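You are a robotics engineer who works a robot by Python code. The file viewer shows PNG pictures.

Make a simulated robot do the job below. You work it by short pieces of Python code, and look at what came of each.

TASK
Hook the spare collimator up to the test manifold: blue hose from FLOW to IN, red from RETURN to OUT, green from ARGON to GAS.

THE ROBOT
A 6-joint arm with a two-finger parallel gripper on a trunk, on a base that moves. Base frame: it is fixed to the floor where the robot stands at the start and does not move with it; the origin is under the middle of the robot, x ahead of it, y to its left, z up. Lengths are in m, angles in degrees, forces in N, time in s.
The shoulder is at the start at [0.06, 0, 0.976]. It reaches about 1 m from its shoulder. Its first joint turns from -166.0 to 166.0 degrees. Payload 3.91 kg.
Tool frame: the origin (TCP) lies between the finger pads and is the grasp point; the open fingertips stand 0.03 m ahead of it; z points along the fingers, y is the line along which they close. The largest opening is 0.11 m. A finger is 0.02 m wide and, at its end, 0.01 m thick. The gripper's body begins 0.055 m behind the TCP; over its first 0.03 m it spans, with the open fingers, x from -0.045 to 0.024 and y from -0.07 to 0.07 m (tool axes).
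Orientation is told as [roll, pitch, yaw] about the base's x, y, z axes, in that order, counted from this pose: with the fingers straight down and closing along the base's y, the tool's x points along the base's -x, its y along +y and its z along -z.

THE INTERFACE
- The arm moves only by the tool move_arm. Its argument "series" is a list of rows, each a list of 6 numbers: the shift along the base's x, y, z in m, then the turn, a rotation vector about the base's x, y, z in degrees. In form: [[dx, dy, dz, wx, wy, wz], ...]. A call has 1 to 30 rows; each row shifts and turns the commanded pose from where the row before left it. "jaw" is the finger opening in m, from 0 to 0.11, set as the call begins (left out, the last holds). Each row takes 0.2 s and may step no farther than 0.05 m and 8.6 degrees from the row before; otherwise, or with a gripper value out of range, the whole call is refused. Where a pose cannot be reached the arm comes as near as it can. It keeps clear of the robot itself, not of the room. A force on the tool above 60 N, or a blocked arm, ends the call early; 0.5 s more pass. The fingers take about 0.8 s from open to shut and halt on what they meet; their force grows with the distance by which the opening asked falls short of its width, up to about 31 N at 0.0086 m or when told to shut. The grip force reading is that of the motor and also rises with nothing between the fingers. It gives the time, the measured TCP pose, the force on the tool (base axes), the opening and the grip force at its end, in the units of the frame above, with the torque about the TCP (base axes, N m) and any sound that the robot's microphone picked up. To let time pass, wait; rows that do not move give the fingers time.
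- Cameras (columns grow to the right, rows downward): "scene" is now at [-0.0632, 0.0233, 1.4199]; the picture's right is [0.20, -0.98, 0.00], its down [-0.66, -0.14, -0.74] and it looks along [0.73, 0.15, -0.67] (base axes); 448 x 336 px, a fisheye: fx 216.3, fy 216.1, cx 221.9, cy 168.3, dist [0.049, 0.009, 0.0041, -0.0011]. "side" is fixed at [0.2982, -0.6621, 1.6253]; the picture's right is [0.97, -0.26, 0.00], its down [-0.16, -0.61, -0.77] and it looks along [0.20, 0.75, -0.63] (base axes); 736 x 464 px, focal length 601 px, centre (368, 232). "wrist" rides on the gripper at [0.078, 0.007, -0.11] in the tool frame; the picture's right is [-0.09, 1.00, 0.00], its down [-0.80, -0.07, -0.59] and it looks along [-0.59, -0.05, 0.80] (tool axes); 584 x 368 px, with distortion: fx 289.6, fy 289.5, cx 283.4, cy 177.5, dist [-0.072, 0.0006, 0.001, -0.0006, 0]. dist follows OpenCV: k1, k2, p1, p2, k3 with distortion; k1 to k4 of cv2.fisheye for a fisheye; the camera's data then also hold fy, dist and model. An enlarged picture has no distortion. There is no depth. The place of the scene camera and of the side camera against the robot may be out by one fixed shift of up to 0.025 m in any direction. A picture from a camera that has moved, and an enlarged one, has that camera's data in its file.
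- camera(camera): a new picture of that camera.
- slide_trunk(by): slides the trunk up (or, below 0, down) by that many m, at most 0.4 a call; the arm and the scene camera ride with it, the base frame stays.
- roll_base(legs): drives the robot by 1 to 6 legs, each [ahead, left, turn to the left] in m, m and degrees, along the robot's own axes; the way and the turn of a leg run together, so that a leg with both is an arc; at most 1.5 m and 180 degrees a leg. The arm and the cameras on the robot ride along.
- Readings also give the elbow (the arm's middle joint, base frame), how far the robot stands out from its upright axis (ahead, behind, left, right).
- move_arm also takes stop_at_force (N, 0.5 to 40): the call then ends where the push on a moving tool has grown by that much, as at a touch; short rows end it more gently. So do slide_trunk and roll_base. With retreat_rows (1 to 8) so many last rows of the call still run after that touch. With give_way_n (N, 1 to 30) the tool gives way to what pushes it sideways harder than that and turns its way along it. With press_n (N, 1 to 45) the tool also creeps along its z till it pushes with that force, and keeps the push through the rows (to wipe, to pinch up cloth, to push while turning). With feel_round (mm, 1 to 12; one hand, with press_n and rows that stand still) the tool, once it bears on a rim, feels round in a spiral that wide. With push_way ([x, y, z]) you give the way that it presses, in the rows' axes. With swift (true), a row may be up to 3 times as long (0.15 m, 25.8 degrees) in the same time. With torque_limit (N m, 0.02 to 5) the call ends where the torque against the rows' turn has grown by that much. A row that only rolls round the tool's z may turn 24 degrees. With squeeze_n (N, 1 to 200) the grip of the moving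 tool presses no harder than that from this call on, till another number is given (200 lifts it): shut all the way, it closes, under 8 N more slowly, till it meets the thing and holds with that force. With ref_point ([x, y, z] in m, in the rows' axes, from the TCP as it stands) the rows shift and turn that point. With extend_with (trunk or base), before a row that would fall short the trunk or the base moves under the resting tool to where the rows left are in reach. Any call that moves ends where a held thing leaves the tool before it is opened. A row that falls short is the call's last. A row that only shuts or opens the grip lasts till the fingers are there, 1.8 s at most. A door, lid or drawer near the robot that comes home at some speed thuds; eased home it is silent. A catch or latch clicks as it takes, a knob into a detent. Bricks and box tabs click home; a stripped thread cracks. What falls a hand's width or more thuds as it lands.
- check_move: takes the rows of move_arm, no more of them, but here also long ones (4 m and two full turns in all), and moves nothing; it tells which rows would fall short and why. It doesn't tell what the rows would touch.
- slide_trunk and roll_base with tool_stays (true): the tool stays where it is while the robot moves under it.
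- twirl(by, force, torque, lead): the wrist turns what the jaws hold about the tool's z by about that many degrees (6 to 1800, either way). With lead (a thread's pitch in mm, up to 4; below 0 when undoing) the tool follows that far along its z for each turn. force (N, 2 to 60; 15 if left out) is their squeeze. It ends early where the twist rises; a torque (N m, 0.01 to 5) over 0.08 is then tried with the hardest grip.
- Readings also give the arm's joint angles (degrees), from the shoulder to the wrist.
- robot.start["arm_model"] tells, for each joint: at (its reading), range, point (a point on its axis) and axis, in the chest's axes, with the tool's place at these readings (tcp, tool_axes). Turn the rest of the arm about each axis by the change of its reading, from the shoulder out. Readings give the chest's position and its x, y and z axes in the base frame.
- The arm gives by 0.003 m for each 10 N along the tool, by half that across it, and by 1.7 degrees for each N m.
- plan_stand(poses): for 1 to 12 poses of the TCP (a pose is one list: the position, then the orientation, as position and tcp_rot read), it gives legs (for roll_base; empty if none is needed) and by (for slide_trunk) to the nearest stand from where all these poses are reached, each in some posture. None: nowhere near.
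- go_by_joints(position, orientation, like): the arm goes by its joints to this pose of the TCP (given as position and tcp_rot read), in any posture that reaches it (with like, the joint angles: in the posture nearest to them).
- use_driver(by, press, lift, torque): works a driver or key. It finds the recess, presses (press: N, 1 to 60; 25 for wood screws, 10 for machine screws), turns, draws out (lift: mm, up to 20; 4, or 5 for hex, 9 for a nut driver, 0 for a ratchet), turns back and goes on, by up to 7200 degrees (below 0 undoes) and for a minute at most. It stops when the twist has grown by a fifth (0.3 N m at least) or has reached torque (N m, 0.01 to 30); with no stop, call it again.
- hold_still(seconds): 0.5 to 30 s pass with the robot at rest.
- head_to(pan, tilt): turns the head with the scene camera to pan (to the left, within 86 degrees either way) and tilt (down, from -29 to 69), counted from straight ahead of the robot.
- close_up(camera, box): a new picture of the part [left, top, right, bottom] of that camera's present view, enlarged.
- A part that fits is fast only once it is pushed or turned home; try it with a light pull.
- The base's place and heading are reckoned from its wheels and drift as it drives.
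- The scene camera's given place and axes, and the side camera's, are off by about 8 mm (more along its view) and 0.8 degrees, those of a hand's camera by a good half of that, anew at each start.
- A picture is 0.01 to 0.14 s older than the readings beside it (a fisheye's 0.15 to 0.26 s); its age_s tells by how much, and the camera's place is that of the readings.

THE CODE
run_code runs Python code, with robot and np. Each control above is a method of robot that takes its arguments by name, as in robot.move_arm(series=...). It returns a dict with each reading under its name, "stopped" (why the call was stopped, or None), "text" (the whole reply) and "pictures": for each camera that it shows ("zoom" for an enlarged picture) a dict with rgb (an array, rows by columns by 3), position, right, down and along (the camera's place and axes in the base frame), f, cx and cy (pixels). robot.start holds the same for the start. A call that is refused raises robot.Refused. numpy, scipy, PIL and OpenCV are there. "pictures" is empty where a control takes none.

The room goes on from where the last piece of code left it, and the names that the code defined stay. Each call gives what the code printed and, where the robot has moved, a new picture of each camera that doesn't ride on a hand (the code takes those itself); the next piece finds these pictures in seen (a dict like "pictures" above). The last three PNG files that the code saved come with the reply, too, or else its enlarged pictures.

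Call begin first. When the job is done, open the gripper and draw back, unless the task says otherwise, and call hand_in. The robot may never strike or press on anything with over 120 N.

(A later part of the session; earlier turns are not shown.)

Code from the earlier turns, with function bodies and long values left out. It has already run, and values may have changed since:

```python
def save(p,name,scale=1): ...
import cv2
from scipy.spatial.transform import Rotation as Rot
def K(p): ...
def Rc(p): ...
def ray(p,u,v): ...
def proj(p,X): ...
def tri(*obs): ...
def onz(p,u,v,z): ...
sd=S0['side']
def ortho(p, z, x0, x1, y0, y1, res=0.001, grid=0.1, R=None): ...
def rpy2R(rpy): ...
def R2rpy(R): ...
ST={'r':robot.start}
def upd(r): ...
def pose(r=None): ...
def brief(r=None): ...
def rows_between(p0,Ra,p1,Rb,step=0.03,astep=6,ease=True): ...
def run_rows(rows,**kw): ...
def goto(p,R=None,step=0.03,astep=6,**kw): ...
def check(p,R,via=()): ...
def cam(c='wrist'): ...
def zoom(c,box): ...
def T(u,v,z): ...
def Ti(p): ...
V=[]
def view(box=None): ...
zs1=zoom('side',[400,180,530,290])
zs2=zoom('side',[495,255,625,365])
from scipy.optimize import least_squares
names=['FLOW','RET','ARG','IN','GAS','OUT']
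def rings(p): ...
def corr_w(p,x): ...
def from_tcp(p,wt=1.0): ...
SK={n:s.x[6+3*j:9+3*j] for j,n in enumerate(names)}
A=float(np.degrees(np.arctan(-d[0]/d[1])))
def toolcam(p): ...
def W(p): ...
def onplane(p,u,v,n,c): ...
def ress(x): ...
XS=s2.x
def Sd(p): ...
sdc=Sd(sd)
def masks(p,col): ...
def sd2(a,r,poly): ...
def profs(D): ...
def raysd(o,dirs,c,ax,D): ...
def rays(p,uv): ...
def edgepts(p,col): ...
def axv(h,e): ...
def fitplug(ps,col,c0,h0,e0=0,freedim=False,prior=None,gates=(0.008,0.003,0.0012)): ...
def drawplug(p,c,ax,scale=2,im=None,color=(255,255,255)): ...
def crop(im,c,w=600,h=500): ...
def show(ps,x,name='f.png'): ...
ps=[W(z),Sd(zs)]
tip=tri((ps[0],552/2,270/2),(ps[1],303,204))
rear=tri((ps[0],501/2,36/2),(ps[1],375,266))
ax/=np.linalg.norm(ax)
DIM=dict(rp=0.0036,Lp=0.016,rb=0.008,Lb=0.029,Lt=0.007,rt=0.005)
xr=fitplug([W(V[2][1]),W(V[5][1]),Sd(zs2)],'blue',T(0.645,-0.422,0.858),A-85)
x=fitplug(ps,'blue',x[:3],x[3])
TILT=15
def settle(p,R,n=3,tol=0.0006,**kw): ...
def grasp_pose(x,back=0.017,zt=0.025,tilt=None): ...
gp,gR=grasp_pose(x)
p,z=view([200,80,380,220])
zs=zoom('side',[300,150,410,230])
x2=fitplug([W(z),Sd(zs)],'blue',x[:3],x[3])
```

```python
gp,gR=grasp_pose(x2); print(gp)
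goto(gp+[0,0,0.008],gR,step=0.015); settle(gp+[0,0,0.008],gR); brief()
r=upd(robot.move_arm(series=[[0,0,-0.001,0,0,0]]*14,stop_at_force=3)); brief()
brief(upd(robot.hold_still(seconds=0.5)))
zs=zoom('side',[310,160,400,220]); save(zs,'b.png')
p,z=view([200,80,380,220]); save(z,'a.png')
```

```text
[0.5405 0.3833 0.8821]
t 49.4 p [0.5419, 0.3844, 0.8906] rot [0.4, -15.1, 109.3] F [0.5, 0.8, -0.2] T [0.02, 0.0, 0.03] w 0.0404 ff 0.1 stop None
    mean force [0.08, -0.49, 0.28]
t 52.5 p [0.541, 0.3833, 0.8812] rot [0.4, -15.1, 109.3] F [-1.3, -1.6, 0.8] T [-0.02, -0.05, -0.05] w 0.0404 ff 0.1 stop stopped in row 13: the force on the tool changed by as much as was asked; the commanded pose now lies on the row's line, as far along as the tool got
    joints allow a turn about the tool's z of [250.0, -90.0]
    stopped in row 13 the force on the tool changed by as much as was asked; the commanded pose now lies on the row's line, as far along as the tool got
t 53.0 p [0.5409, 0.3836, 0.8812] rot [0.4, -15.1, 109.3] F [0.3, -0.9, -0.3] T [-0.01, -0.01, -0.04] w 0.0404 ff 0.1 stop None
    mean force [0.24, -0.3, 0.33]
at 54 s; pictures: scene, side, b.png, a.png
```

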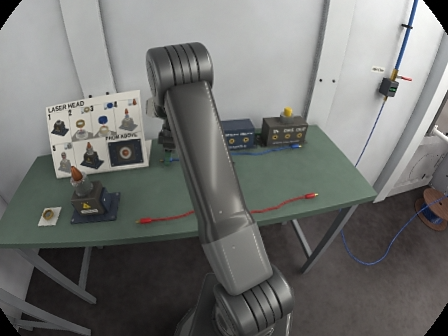

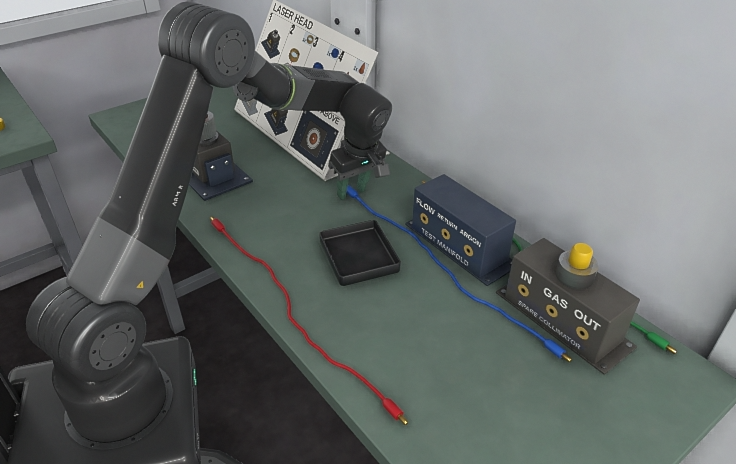

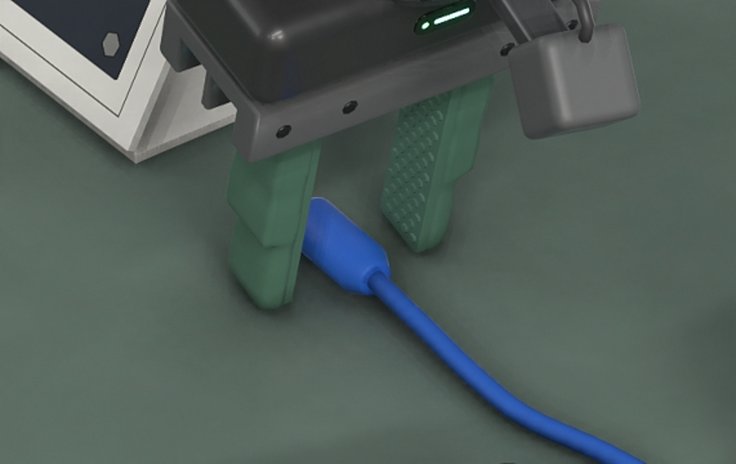

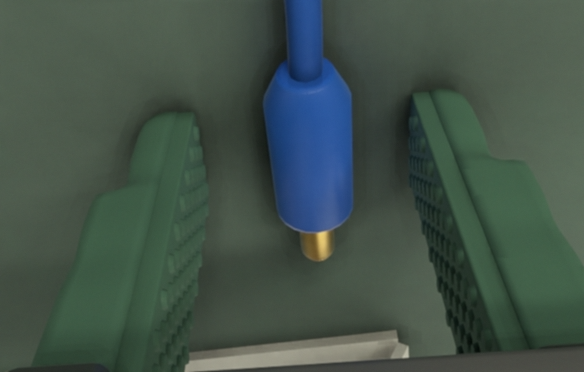

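```python
Z6=[0,0,0,0,0,0]
def rel(d,rv=(0,0,0),n=1,**kw):
    r=run_rows([list(map(float,np.r_[np.array(d)/n,np.array(rv)/n]))]*n,**kw); return r
rel([0,0,0.001])
r=upd(robot.move_arm(series=[Z6]*6,jaw=0.0)); brief()
rel([0,0,0.05],n=4); brief()
p,z=view([200,80,380,220]); zs=zoom('side',[305,140,405,215])
tp,tR=pose()
xh=fitplug([W(z),Sd(zs)],'blue',x2[:3]+[0,0,0.05],x2[3]); show([W(z),Sd(zs)],xh)
print('in tool',tR.T@(xh[:3]-tp),tR.T@axv(*xh[3:5]))
```

```text
t 55.6 p [0.541, 0.3833, 0.8812] rot [0.5, -15.1, 109.3] F [0.7, -0.4, 0.0] T [0.01, 0.02, -0.01] w 0.0145 ff 31.2 stop None
    mean force [-0.06, 0.08, 0.01]
    joints allow a turn about the tool's z of [250.0, -90.0]
t 56.8 p [0.5391, 0.3838, 0.9318] rot [0.5, -15.1, 109.3] F [0.5, 0.0, -0.6] T [-0.01, 0.0, -0.01] w 0.0145 ff 30.9 stop None
    joints allow a turn about the tool's z of [240.0, -90.0]
fit n [185, 52] rms mm 0.48 c [0.5321 0.4064 0.9068] T [0.6488 0.1654 0.9068] head 109.4 elev -0.6 
in tool [-0.0163 -0.0009  0.0307] [-0.9627 -0.0014  0.2705]
at 57 s; pictures: scene, side, f.png
```

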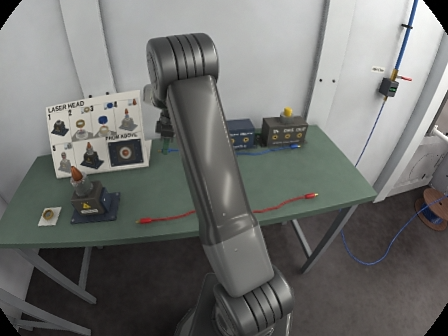

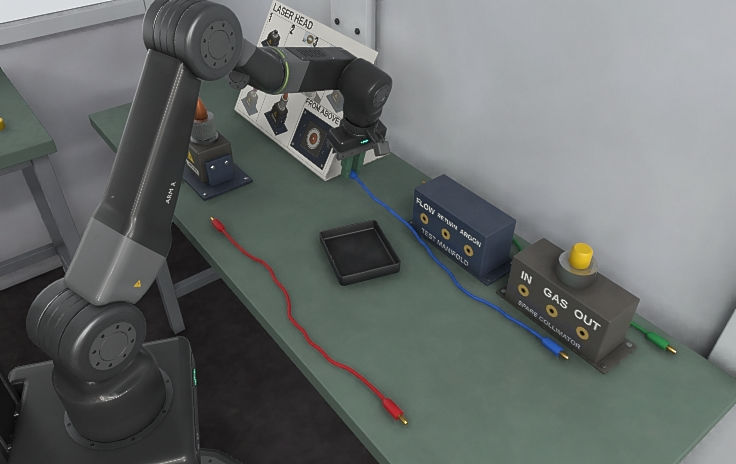

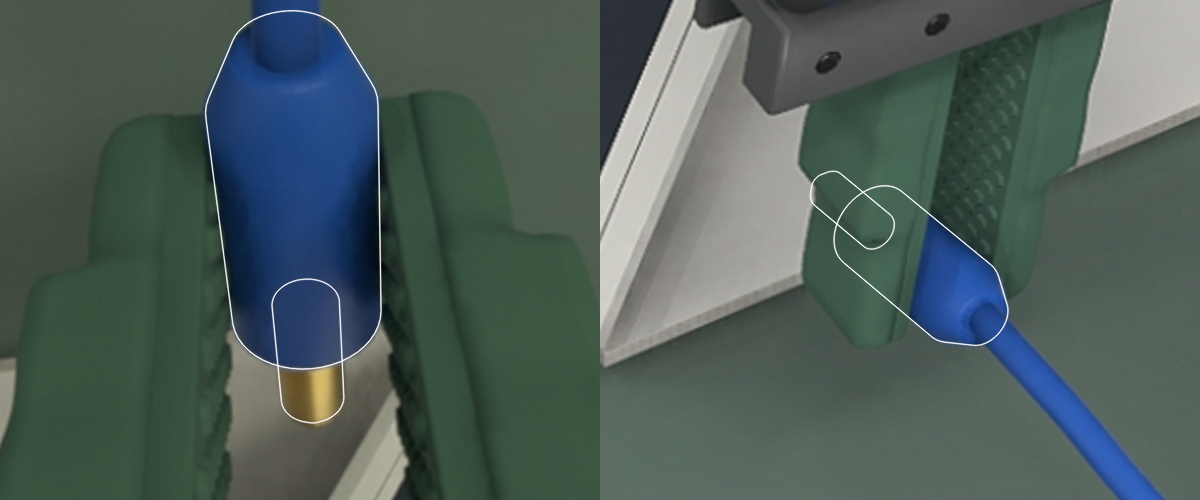

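```python
def path(pts,step=0.025,astep=5,**kw):
    p0,Ra=pose(); rows=[]
    for q,Q in pts:
        if np.shape(Q)==(3,): Q=rpy2R(Q)
        rows+=rows_between(p0,Ra,np.array(q,float),Q,step,astep,False); p0,Ra=np.array(q,float),Q
    rows=[[a/2 for a in rows[0]]]*2+rows[1:-1]+[[a/2 for a in rows[-1]]]*2 if len(rows)>1 else rows
    return run_rows(rows,**kw)
pts=[(T(0.62,0.06,1.08),[0,-15,100]),(T(0.54,-0.10,1.2),[0,-15,75]),(T(0.42,-0.24,1.26),[0,-15,55])]
print(check(*pts[-1],via=pts[:-1]))
path(pts); brief()
def tmap(z=0.858,p=None,u=(0.28,0.86),v=(-0.66,0.32),name='o.png',res=0.001):
    p=Sd(p if p is not None else cam('side'))
    a=np.radians(A); Rz=np.array([[np.cos(a),-np.sin(a),0],[np.sin(a),np.cos(a),0],[0,0,1]])
    save(ortho(p,z,u[0],u[1],v[0],v[1],res=res,R=lambda P:P@Rz.T),name)
tmap()
```

```text
every row is in reach
t 63.6 p [0.4843, -0.0547, 1.261] rot [-0.1, -14.9, 55.3] F [0.1, -0.5, -0.7] T [0.01, 0.01, 0.01] w 0.0145 ff 30.9 stop None
    joints allow a turn about the tool's z of [220.0, -110.0]
at 64 s; pictures: scene, side, o.png
```

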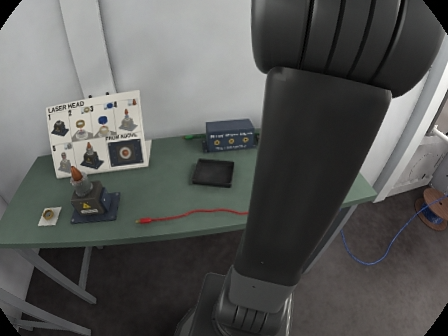

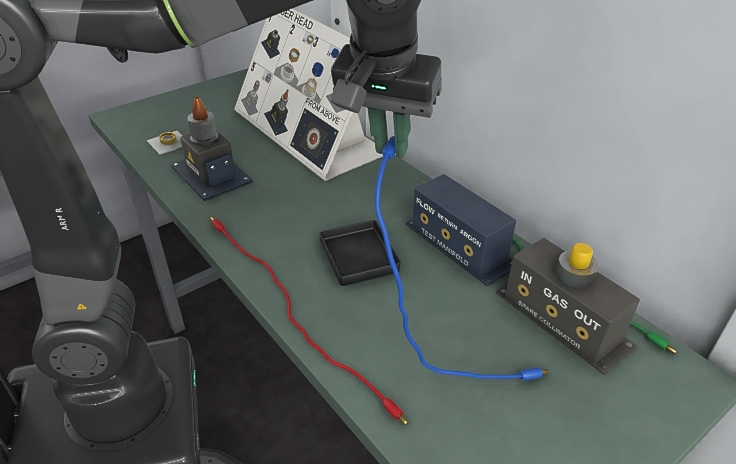

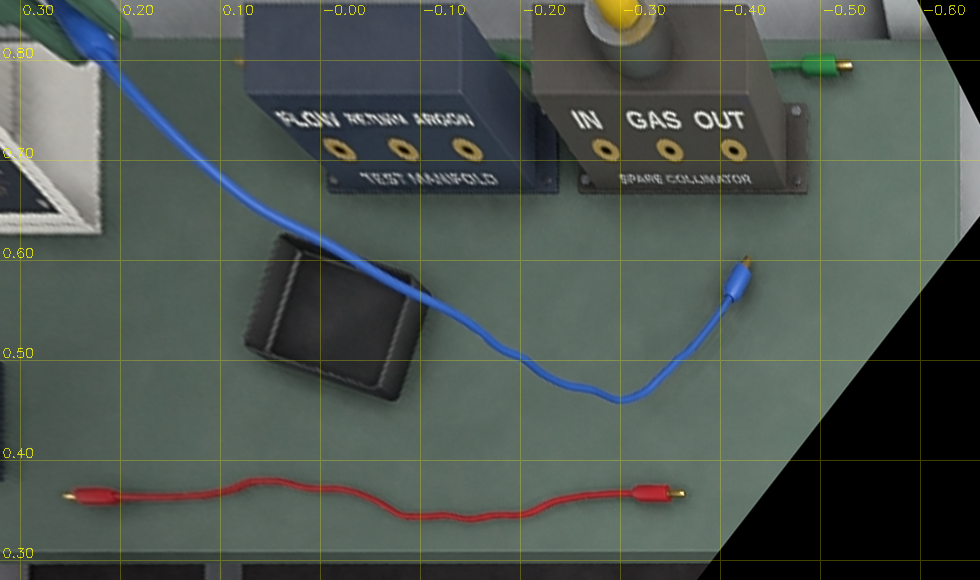

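```python
print('tray corner',Ti(tri((W(V[0][1]),697/2,138/2),(Sd(zs1),96,343))[0]))
EU=T(1,0,0); EV=T(0,1,0); EZ=np.array([0,0,1.])
hold=dict(c=np.array([-0.0163,-0.0005,0.0300]),ax=np.array([-0.9659,0,0.2588]))
def ins_pose(name,gap,hold):
    # gap: pin tip to socket face
    e=np.degrees(np.arctan2(hold['ax'][2],-hold['ax'][0]))
    R=rpy2R([0,-e,A]); a=R@hold['ax']; R=Rot.from_euler('z',A-np.degrees(np.arctan2(a[1],a[0])),degrees=True).as_matrix()@R
    return SK[name]-EU*(gap+DIM['Lp'])-R@hold['c'],R
ip,iR=ins_pose('FLOW',0.02,hold); print(Ti(ip))
pts=[(T(0.50,-0.13,1.13),[0,-15,38]),(T(0.58,-0.065,1.0),iR),(ip+[0,0,0.015],iR)]
path(pts); brief(); settle(ip,iR); brief()
def sbox(P,w=90):
    c=proj(Sd(sd),P)[0]; h=w*464/736; return [c[0]-w/2,c[1]-h/2,c[0]+w/2,c[1]+h/2]
def look_held(col,hold):
    p,z=view([200,85,380,225]); tp,tR=pose(); c=tp+tR@hold['c']; a=tR@hold['ax']
    zs=zoom('side',sbox(c,110)); ps=[W(z),Sd(zs)]
    x=fitplug(ps,col,c,np.degrees(np.arctan2(a[1],a[0])),np.degrees(np.arcsin(a[2])),gates=(0.003,0.0015,0.0008)); show(ps,x)
    tpw=ps[0]['position']; Rw=Rc(ps[0])@Rc(toolcam(z)).T; tpw=tpw-Rw@toolcam(z)['position']
    h=dict(c=Rw.T@(x[:3]-tpw),ax=Rw.T@axv(*x[3:5])); print('in tool',h)
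    return x,h,ps
xh,h1,ps=look_held('blue',hold)
for q in ps: print([(np.round(a[0],1)) for a in rings(q)],proj(q,SK['FLOW']))
save(ps[0],'a.png'); save(ps[1],'b.png')
```

```text
tray corner [ 0.5705 -0.1085  0.8779]
[ 0.6119 -0.06    0.9257]
t 68.7 p [0.5865, 0.1816, 0.9411] rot [-0.3, -14.9, 23.2] F [0.4, 0.0, 0.4] T [0.0, -0.02, 0.01] w 0.0145 ff 30.8 stop None
    joints allow a turn about the tool's z of [170.0, -170.0]
t 72.4 p [0.5868, 0.1853, 0.9262] rot [-0.3, -15.0, 22.8] F [0.2, -0.6, -0.4] T [0.0, -0.05, 0.04] w 0.0145 ff 31.1 stop None
    mean force [-0.28, -0.09, -0.49]
fit n [152, 69] rms mm 0.29 c [0.6072 0.1923 0.9037] T [ 0.634  -0.061   0.9037] head 23.1 elev -2.4 
in tool {'c': array([-0.0149, -0.001 ,  0.0272]), 'ax': array([-0.9542,  0.007 ,  0.2992])}
[array([ 82.5, 304.3]), array([316.3, 288.4])] [[319.046  287.2334]]
[array([604.2, 291.2]), array([461.3, 187.6])] [[460.6201 187.4885]]
at 73 s; pictures: scene, side, f.png, a.png, b.png
```

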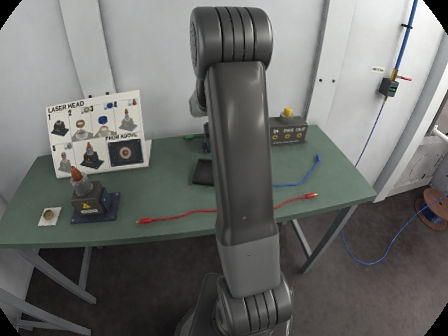

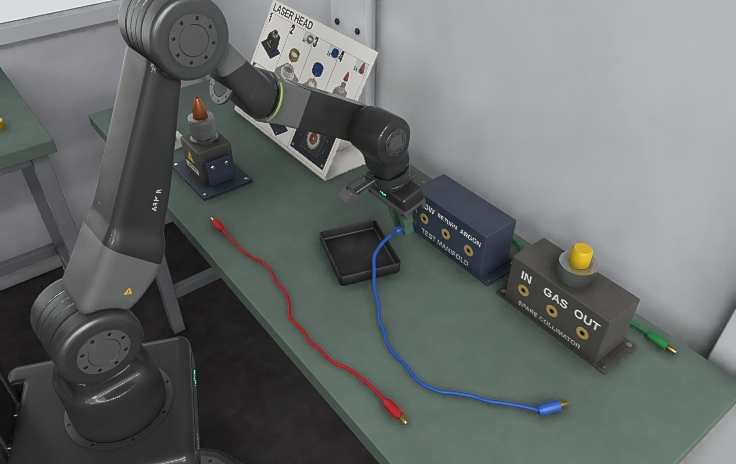

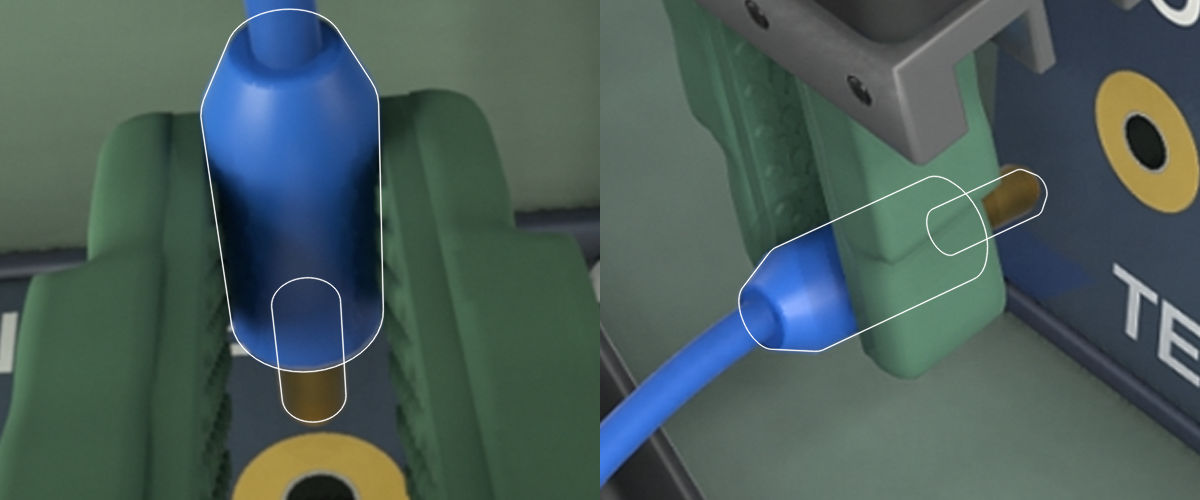

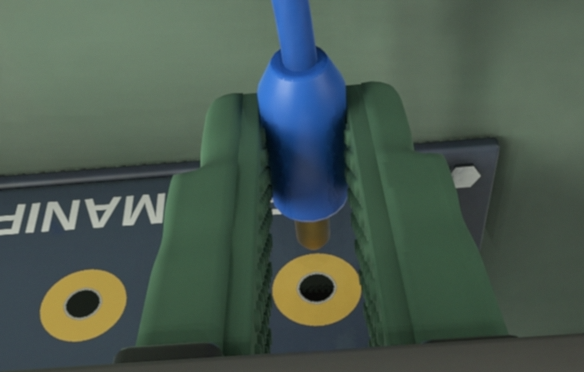

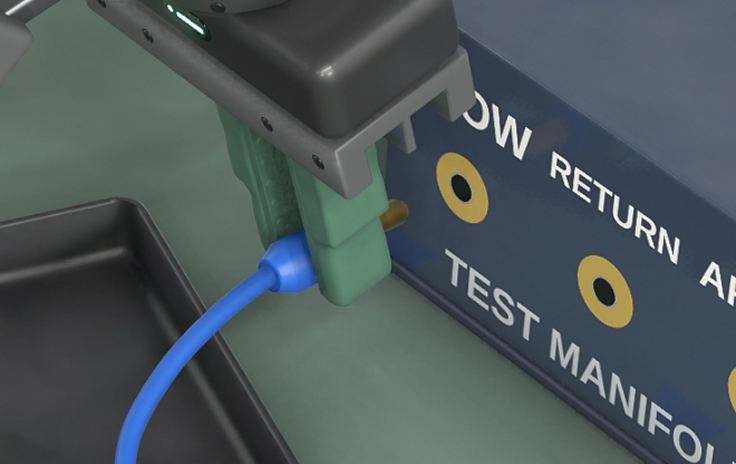

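```python
def masks(p,col):
    im=cv2.GaussianBlur(p['rgb'].astype('f4'),(0,0),0.7); R,G,B=im[...,0],im[...,1],im[...,2]
    if col=='blue': m=((B-G)/(B+G+10)>0.15)&(B>40)&((B-R)/(B+R+10)>0.33)
    elif col=='red': m=((R-G)/(R+G+10)>0.2)&(R>40)&(G-B<20)
    else: m=((G-R)/(G+R+10)>0.36)&(G>35)&(G>B)
    br=((R-B)/(R+B+10)>0.10)&(G>0.5*R)&(R>=G*1.0)&(R>35)
    return m,br
def snap(p):
    # shift the camera sideways so that the socket rings in view fall where they are known to be
    es=[]
    for c,_,_ in rings(p):
        o,d=ray(p,*c); e=[(SK[n]-o)-((SK[n]-o)@d)*d for n in names]; e=min(e,key=np.linalg.norm)
        if np.linalg.norm(e)<0.004: es.append(e)
    q=dict(p)
    if es: q['position']=np.array(p['position'])+np.mean(es,0)
    return q,(np.round(np.mean(es,0)*1000,1) if es else None)
def look_held(col,hold,name=None):
    p,z=view([190,85,390,225]); tp,tR=pose(); c=tp+tR@hold['c']; a=tR@hold['ax']
    zs=zoom('side',sbox(c,110)); (a1,e1),(a2,e2)=snap(W(z)),snap(Sd(zs)); ps=[a1,a2]; print('snap',e1,e2)
    h0,el0=np.degrees(np.arctan2(a[1],a[0])),np.degrees(np.arcsin(a[2]))
    x=fitplug(ps,col,c,h0,el0,gates=(0.003,0.0015,0.0008),prior=lambda x:np.array([(x[3]-h0)*0.3,(x[4]-el0)*0.3])); show(ps,x)
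    tcm=toolcam(z); Rw=Rc(ps[0])@Rc(tcm).T; tpw=ps[0]['position']-Rw@tcm['position']
    h=dict(c=Rw.T@(x[:3]-tpw),ax=Rw.T@axv(*x[3:5])); print('in tool',h)
    if name: print('tip - socket (u,v,z) mm',Ti(x[:3]+DIM['Lp']*axv(*x[3:5])-SK[name])*1000)
    return x,h,ps
xh,h1,ps=look_held('blue',dict(c=h1['c'],ax=hold['ax']),'FLOW')
```

```text
snap [-0.3  0.5 -0.2] [-0.2  0.1  0. ]
fit n [156, 81] rms mm 0.35 c [0.6069 0.1929 0.9038] T [ 0.634  -0.0603  0.9038] head 23.2 elev -1.5 
in tool {'c': array([-0.0151, -0.001 ,  0.027 ]), 'ax': array([-0.9586,  0.0085,  0.2848])}
tip - socket (u,v,z) mm [-21.3718   0.2502   2.392 ]
at 73 s; pictures: scene, side, f.png
```

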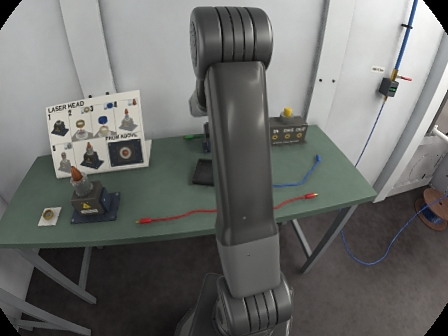

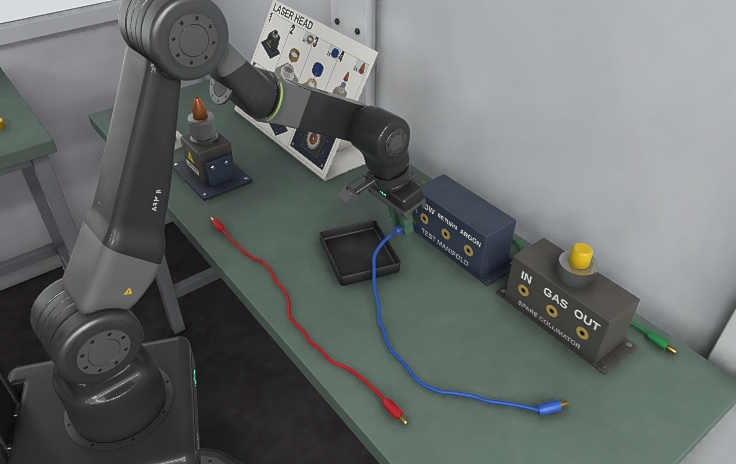

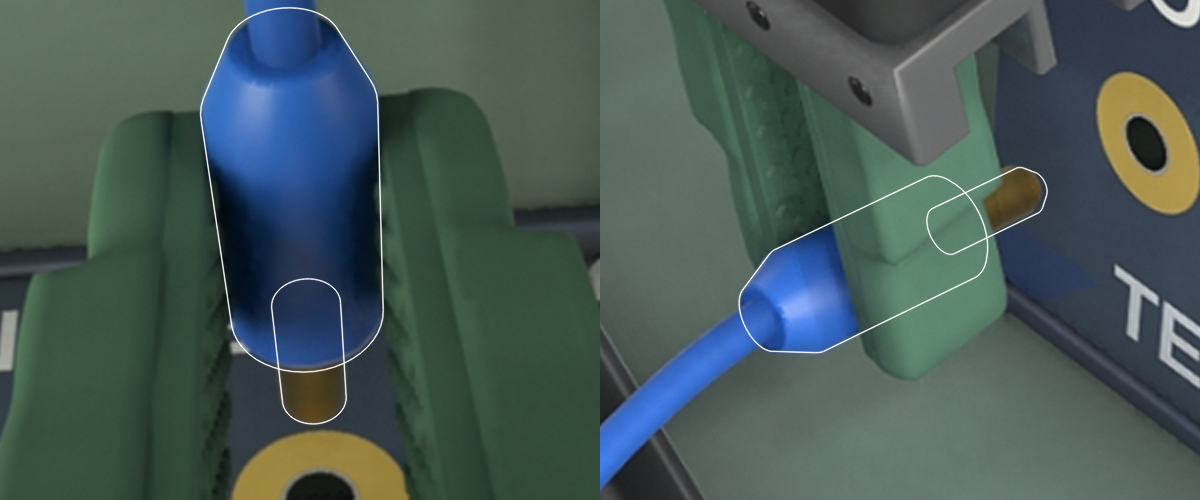

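```python
def approach(x,name,gap,fix_angle=True):
    tip=x[:3]+DIM['Lp']*axv(*x[3:5]); d=SK[name]-gap*EU-tip
    rv=np.zeros(3)
    if fix_angle:
        rv=np.degrees(np.cross(axv(*x[3:5]),EU))
        tp,_=pose(); d=d-np.cross(np.radians(rv),tip-tp)
    rel(d,rv,n=max(2,int(np.linalg.norm(d)/0.005)))
xx=xh.copy(); xx[4]=-0.8
approach(xx,'FLOW',0.003); brief()
xh,h1,ps=look_held('blue',h1,'FLOW'); save(ps[0],'a.png',2); save(ps[1],'b.png',2)
```

```text
t 74.3 p [0.6035, 0.1898, 0.9246] rot [0.0, -15.9, 22.4] F [0.2, -0.3, 0.3] T [0.0, 0.01, -0.04] w 0.0145 ff 31.3 stop None
    joints allow a turn about the tool's z of [160.0, -170.0]
snap [-0.6  0.6 -0.9] [-0.2  0.2  0.1]
fit n [122, 69] rms mm 0.28 c [0.6243 0.198  0.9024] T [ 0.6519 -0.0624  0.9024] head 22.8 elev -0.2 
in tool {'c': array([-0.0156, -0.001 ,  0.0269]), 'ax': array([-0.9602,  0.0067,  0.2791])}
tip - socket (u,v,z) mm [-3.4311 -1.9672  1.4336]
at 75 s; pictures: scene, side, f.png, a.png, b.png
```

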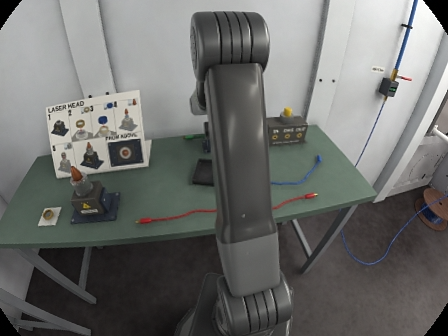

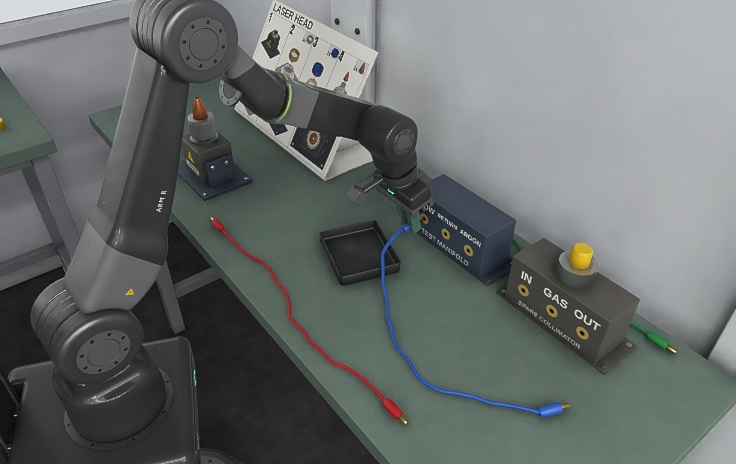

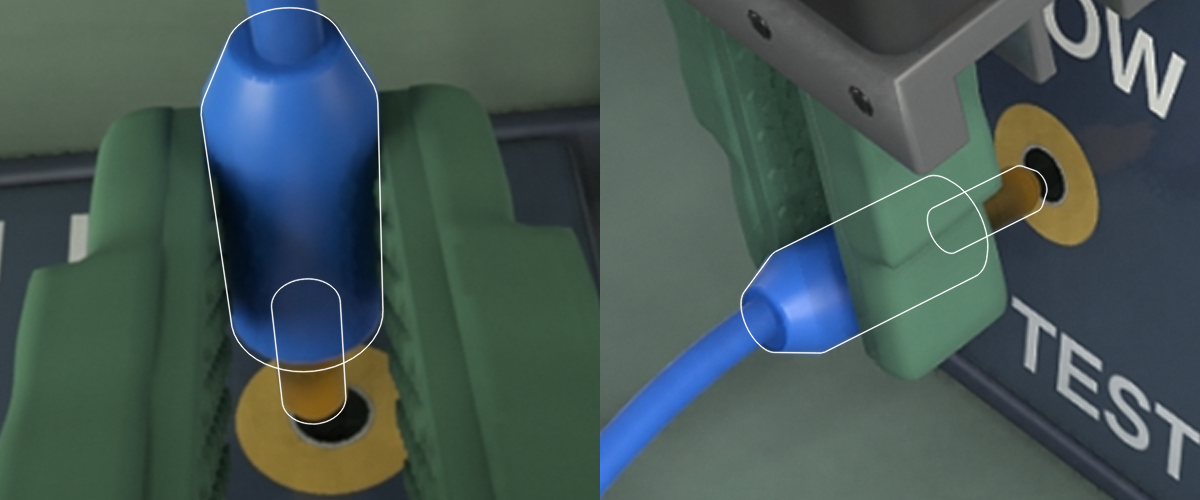

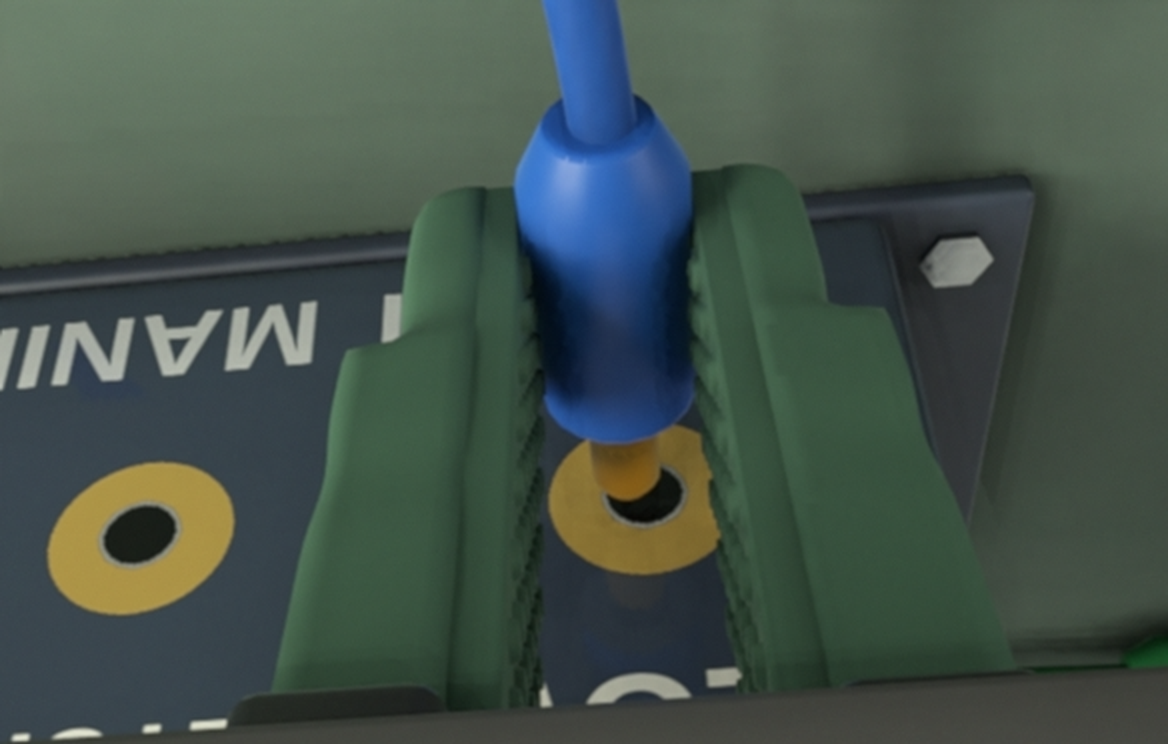

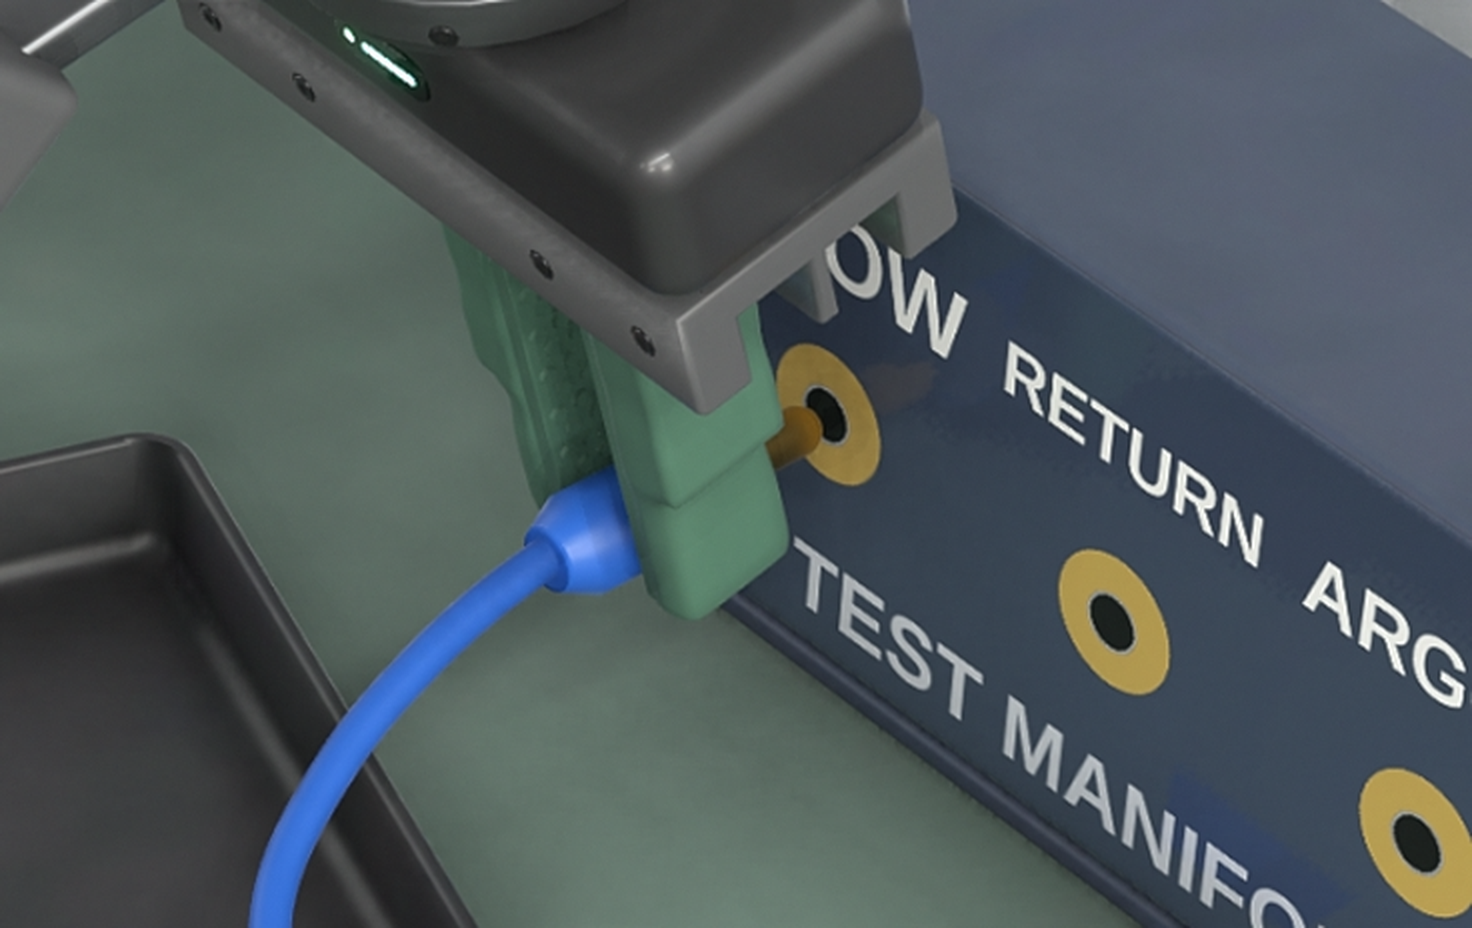

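```python
approach(xh,'FLOW',0.003,False); brief()
xh,h1,ps=look_held('blue',h1,'FLOW')
```

```text
t 75.7 p [0.6036, 0.1936, 0.9228] rot [0.0, -15.9, 22.4] F [-0.6, -0.5, 0.2] T [0.02, 0.03, 0.02] w 0.0145 ff 31.6 stop None
    joints allow a turn about the tool's z of [160.0, -170.0]
snap [-0.7  0.  -1. ] [0.  0.  0.1]
fit n [113, 73] rms mm 0.28 c [0.6235 0.2009 0.9013] T [ 0.6524 -0.0595  0.9013] head 21.5 elev 1.7 
in tool {'c': array([-0.0155, -0.0017,  0.0253]), 'ax': array([-0.9691, -0.0155,  0.2462])}
tip - socket (u,v,z) mm [-2.9701  0.6248  0.7973]
at 76 s; pictures: scene, side, f.png
```

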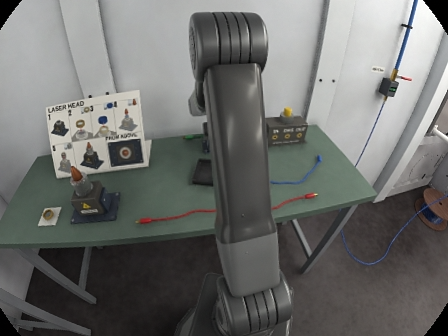

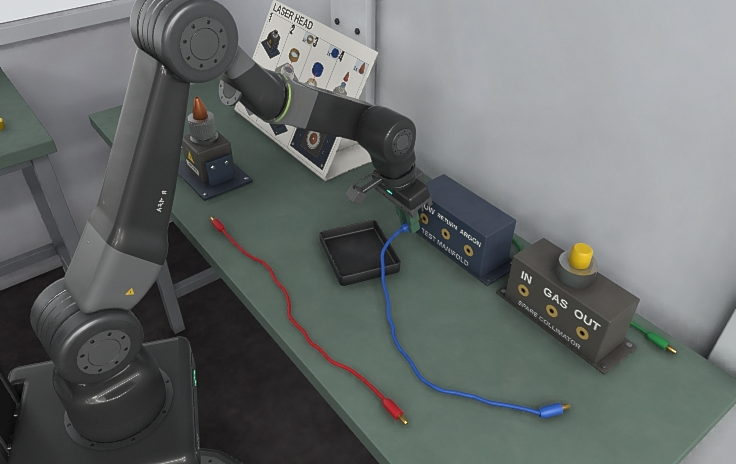

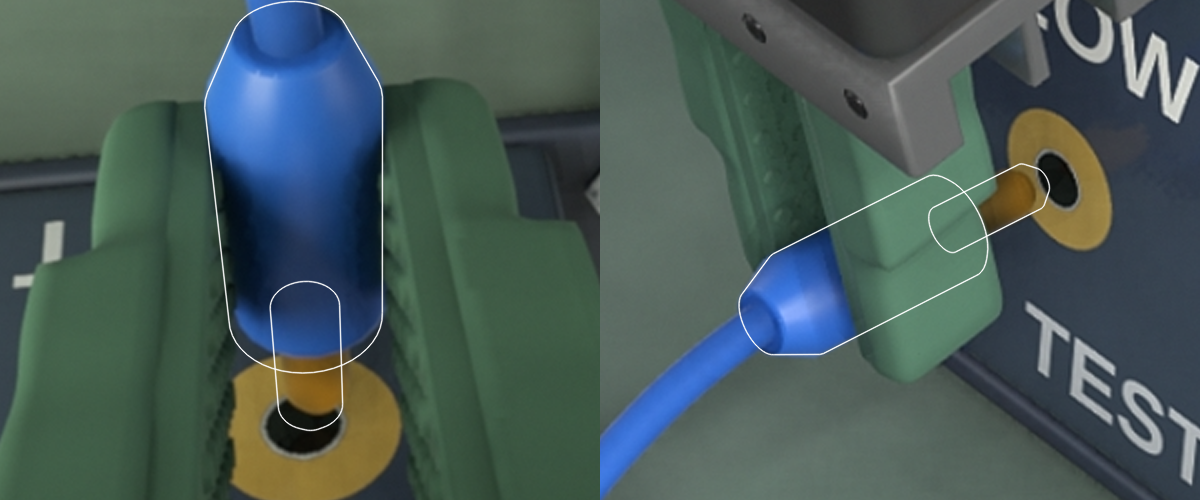

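```python
def edgepts(p,col,brass=True):
    m,br=masks(p,col)
    if brass:
        br=br.copy()
        if 'avoid' in p:
            yy,xx=np.mgrid[:br.shape[0],:br.shape[1]]; d=rays(p,np.c_[xx.ravel(),yy.ravel()].astype(float)); o=np.array(p['position'])
            X=o+d*(((SK['FLOW']-o)@EU)/(d@EU))[:,None]; near=np.zeros(len(X),bool)
            for n in names: near|=np.linalg.norm(X-SK[n],axis=1)<0.0135
            near=near.reshape(br.shape)
    mm=cv2.morphologyEx((m|br if brass else m).astype('u1'),cv2.MORPH_CLOSE,np.ones((5,5),'u1'))
    big=cv2.resize(cv2.GaussianBlur(mm.astype('f4'),(0,0),0.8),None,fx=3,fy=3,interpolation=cv2.INTER_LINEAR)>0.5
    cs,_=cv2.findContours(big.astype('u1'),cv2.RETR_EXTERNAL,cv2.CHAIN_APPROX_NONE)
    cs=[c[::6,0] for c in cs if len(c)>60]
    if not cs: return np.zeros((0,2))
    uv=np.vstack(cs).astype(float); uv=(uv+0.5)/3-0.5
    h,w_=mm.shape; uv=uv[(uv[:,0]>2)&(uv[:,0]<w_-3)&(uv[:,1]>2)&(uv[:,1]<h-3)]
    if brass and 'avoid' in p: uv=uv[~near[uv[:,1].round().astype(int),uv[:,0].round().astype(int)]]
    return uv
def track(col,hold,name):
    p,z=view([150,85,430,225]); tp,tR=pose(); c=tp+tR@hold['c']
    zs=zoom('side',sbox(c,110)); (a1,e1),(a2,e2)=snap(W(z)),snap(Sd(zs)); ps=[a1,a2]
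    tcm=toolcam(z); Rw=Rc(a1)@Rc(tcm).T; c=a1['position']+Rw@(hold['c']-tcm['position']); a=Rw@hold['ax']; a/=np.linalg.norm(a)
    dv=c+0.016*a-a1['position']; dv/=np.linalg.norm(dv)
    d=rays(a2,edgepts(a2,col,False)); lam=0
    for gate in (0.002,0.001):
        s_,aa,rr=raysd(a2['position'],d,c+lam*dv,a,DIM); k=(abs(s_)<gate)&(aa<-0.015)&(aa>-0.034)
        if k.sum()>10: lam=least_squares(lambda l:np.r_[raysd(a2['position'],d[k],c+l[0]*0.001*dv,a,DIM)[0]*1000,l*0.5],[lam*1000],loss='soft_l1',f_scale=0.3).x[0]*0.001
    c=c+lam*dv; a1['position']=a1['position']+lam*dv
    x=np.r_[c,np.degrees(np.arctan2(a[1],a[0])),np.degrees(np.arcsin(a[2]))]
    print('snap',e1,e2,'lam %.1f n %d'%(lam*1000,k.sum()),'head %.1f elev %.1f'%(x[3]-A,x[4]),'tip - socket mm',np.round(Ti(c+DIM['Lp']*a-SK[name])*1000,1))
    ims=[]
    for q in ps:
        im=drawplug(q,c,a); u=(proj(q,SK[name])[0]+.5)*2-.5; cv2.drawMarker(im,tuple(int(round(t)) for t in u),(255,0,255),cv2.MARKER_CROSS,14,1)
        ims.append(crop(im,proj(q,c-0.005*a)[0]*2))
    save(np.hstack(ims),'f.png'); return x,ps
hold=dict(c=np.array([-0.0152,-0.001,0.027]),ax=np.array([-0.960,0.006,0.279]))
xh,ps=track('blue',hold,'FLOW')
```

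```text
snap [-0.7  0.1 -1. ] [-0.1  0.1  0.1] lam -0.9 n 43 head -0.4 elev -0.2 tip - socket mm [-3.5  1.7 -0.8]
at 77 s; pictures: scene, side, f.png
```

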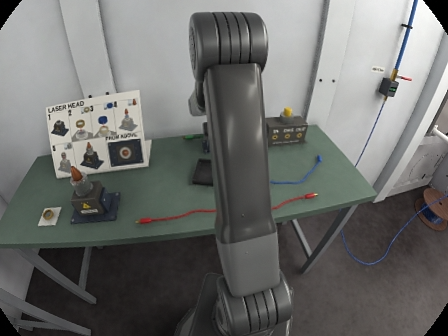

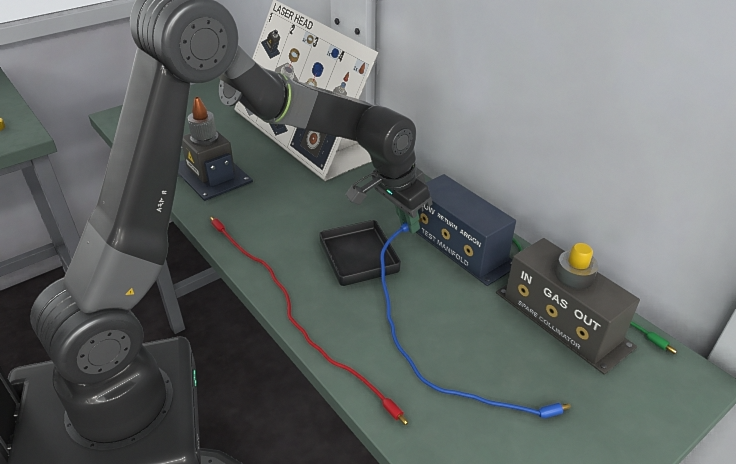

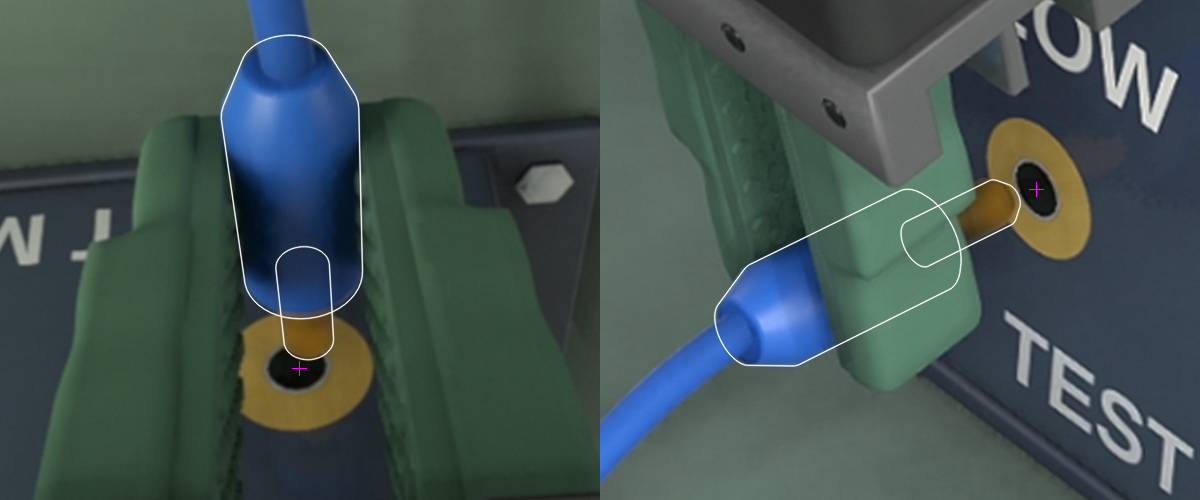

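```python
rel(T(0.001,-0.001,0.0005),n=2); 
xh,ps=track('blue',hold,'FLOW')
```

```text
snap [-1.1 -0.  -1.5] [-0.1  0.1  0.1] lam 0.4 n 44 head -0.3 elev -0.2 tip - socket mm [-2.3  1.3 -0.1]
at 78 s; pictures: scene, side, f.png
```

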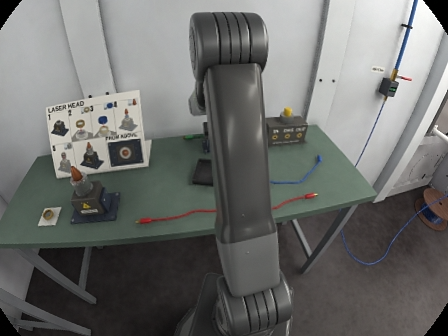

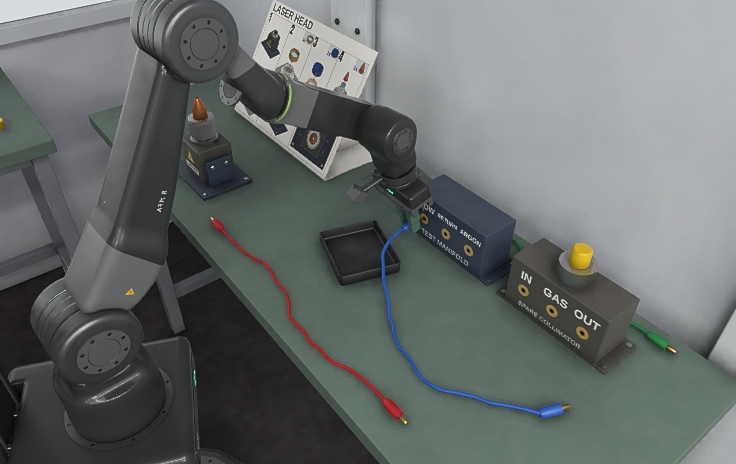

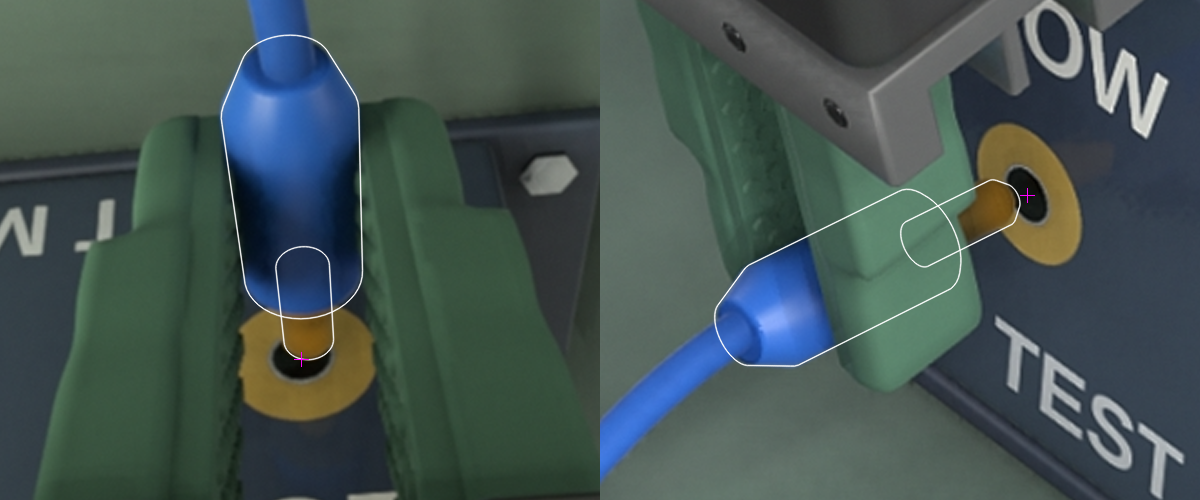

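```python
def ft(r=None):
    r=r or ST['r']; f=r.get('mean force',r['ft_force'])
    extra={k:v for k,v in r.items() if 'sound' in k or 'heard' in k or 'micro' in k}
    print('  p',np.round(Ti(r['position'])*1000,1),'rot',r['tcp_rot'],'F(uvz)',np.round(Ti(f),1),'T',r['torque'],'w',r['width'],r['stopped'] or '',extra or '')
def step(d,n=2,**kw):
    r=upd(robot.move_arm(series=[list(map(float,np.r_[T(*d)/n,0,0,0]))]*n+[Z6]*3,**kw)); ft(); return r
ft()
step((0.001,-0.001,0))
for i in range(3):
    r=step((0.002,0,0),stop_at_force=8)
    if r['stopped']: break
xh,ps=track('blue',hold,'FLOW')
```

```text
p [631.8 -58.5 924.8] rot [0.0, -16.0, 22.4] F(uvz) [-0.2  0.1 -0.2] T [-0.02, -0.02, 0.0] w 0.0145  
  p [632.1 -58.7 923.5] rot [0.0, -16.0, 22.4] F(uvz) [-0.1  0.2  0.1] T [0.0, 0.02, -0.03] w 0.0145  
  p [634.7 -60.  923. ] rot [0.0, -16.0, 22.4] F(uvz) [-0.   0.  -0.2] T [0.0, -0.01, 0.0] w 0.0145  
  p [637.2 -59.  921.2] rot [0.0, -16.0, 22.4] F(uvz) [ 0.  -0.1 -0. ] T [0.02, -0.02, 0.05] w 0.0145  
  p [638.7 -59.3 921.9] rot [0.0, -16.0, 22.4] F(uvz) [-0.2 -0.  -0.2] T [-0.03, 0.01, 0.01] w 0.0145  
snap [-0.6 -0.4 -0.9] [-0.1  0.1  0.1] lam -1.2 n 45 head -0.3 elev -0.2 tip - socket mm [ 3.8 -0.5 -0.6]
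at 83 s; pictures: scene, side, f.png
```

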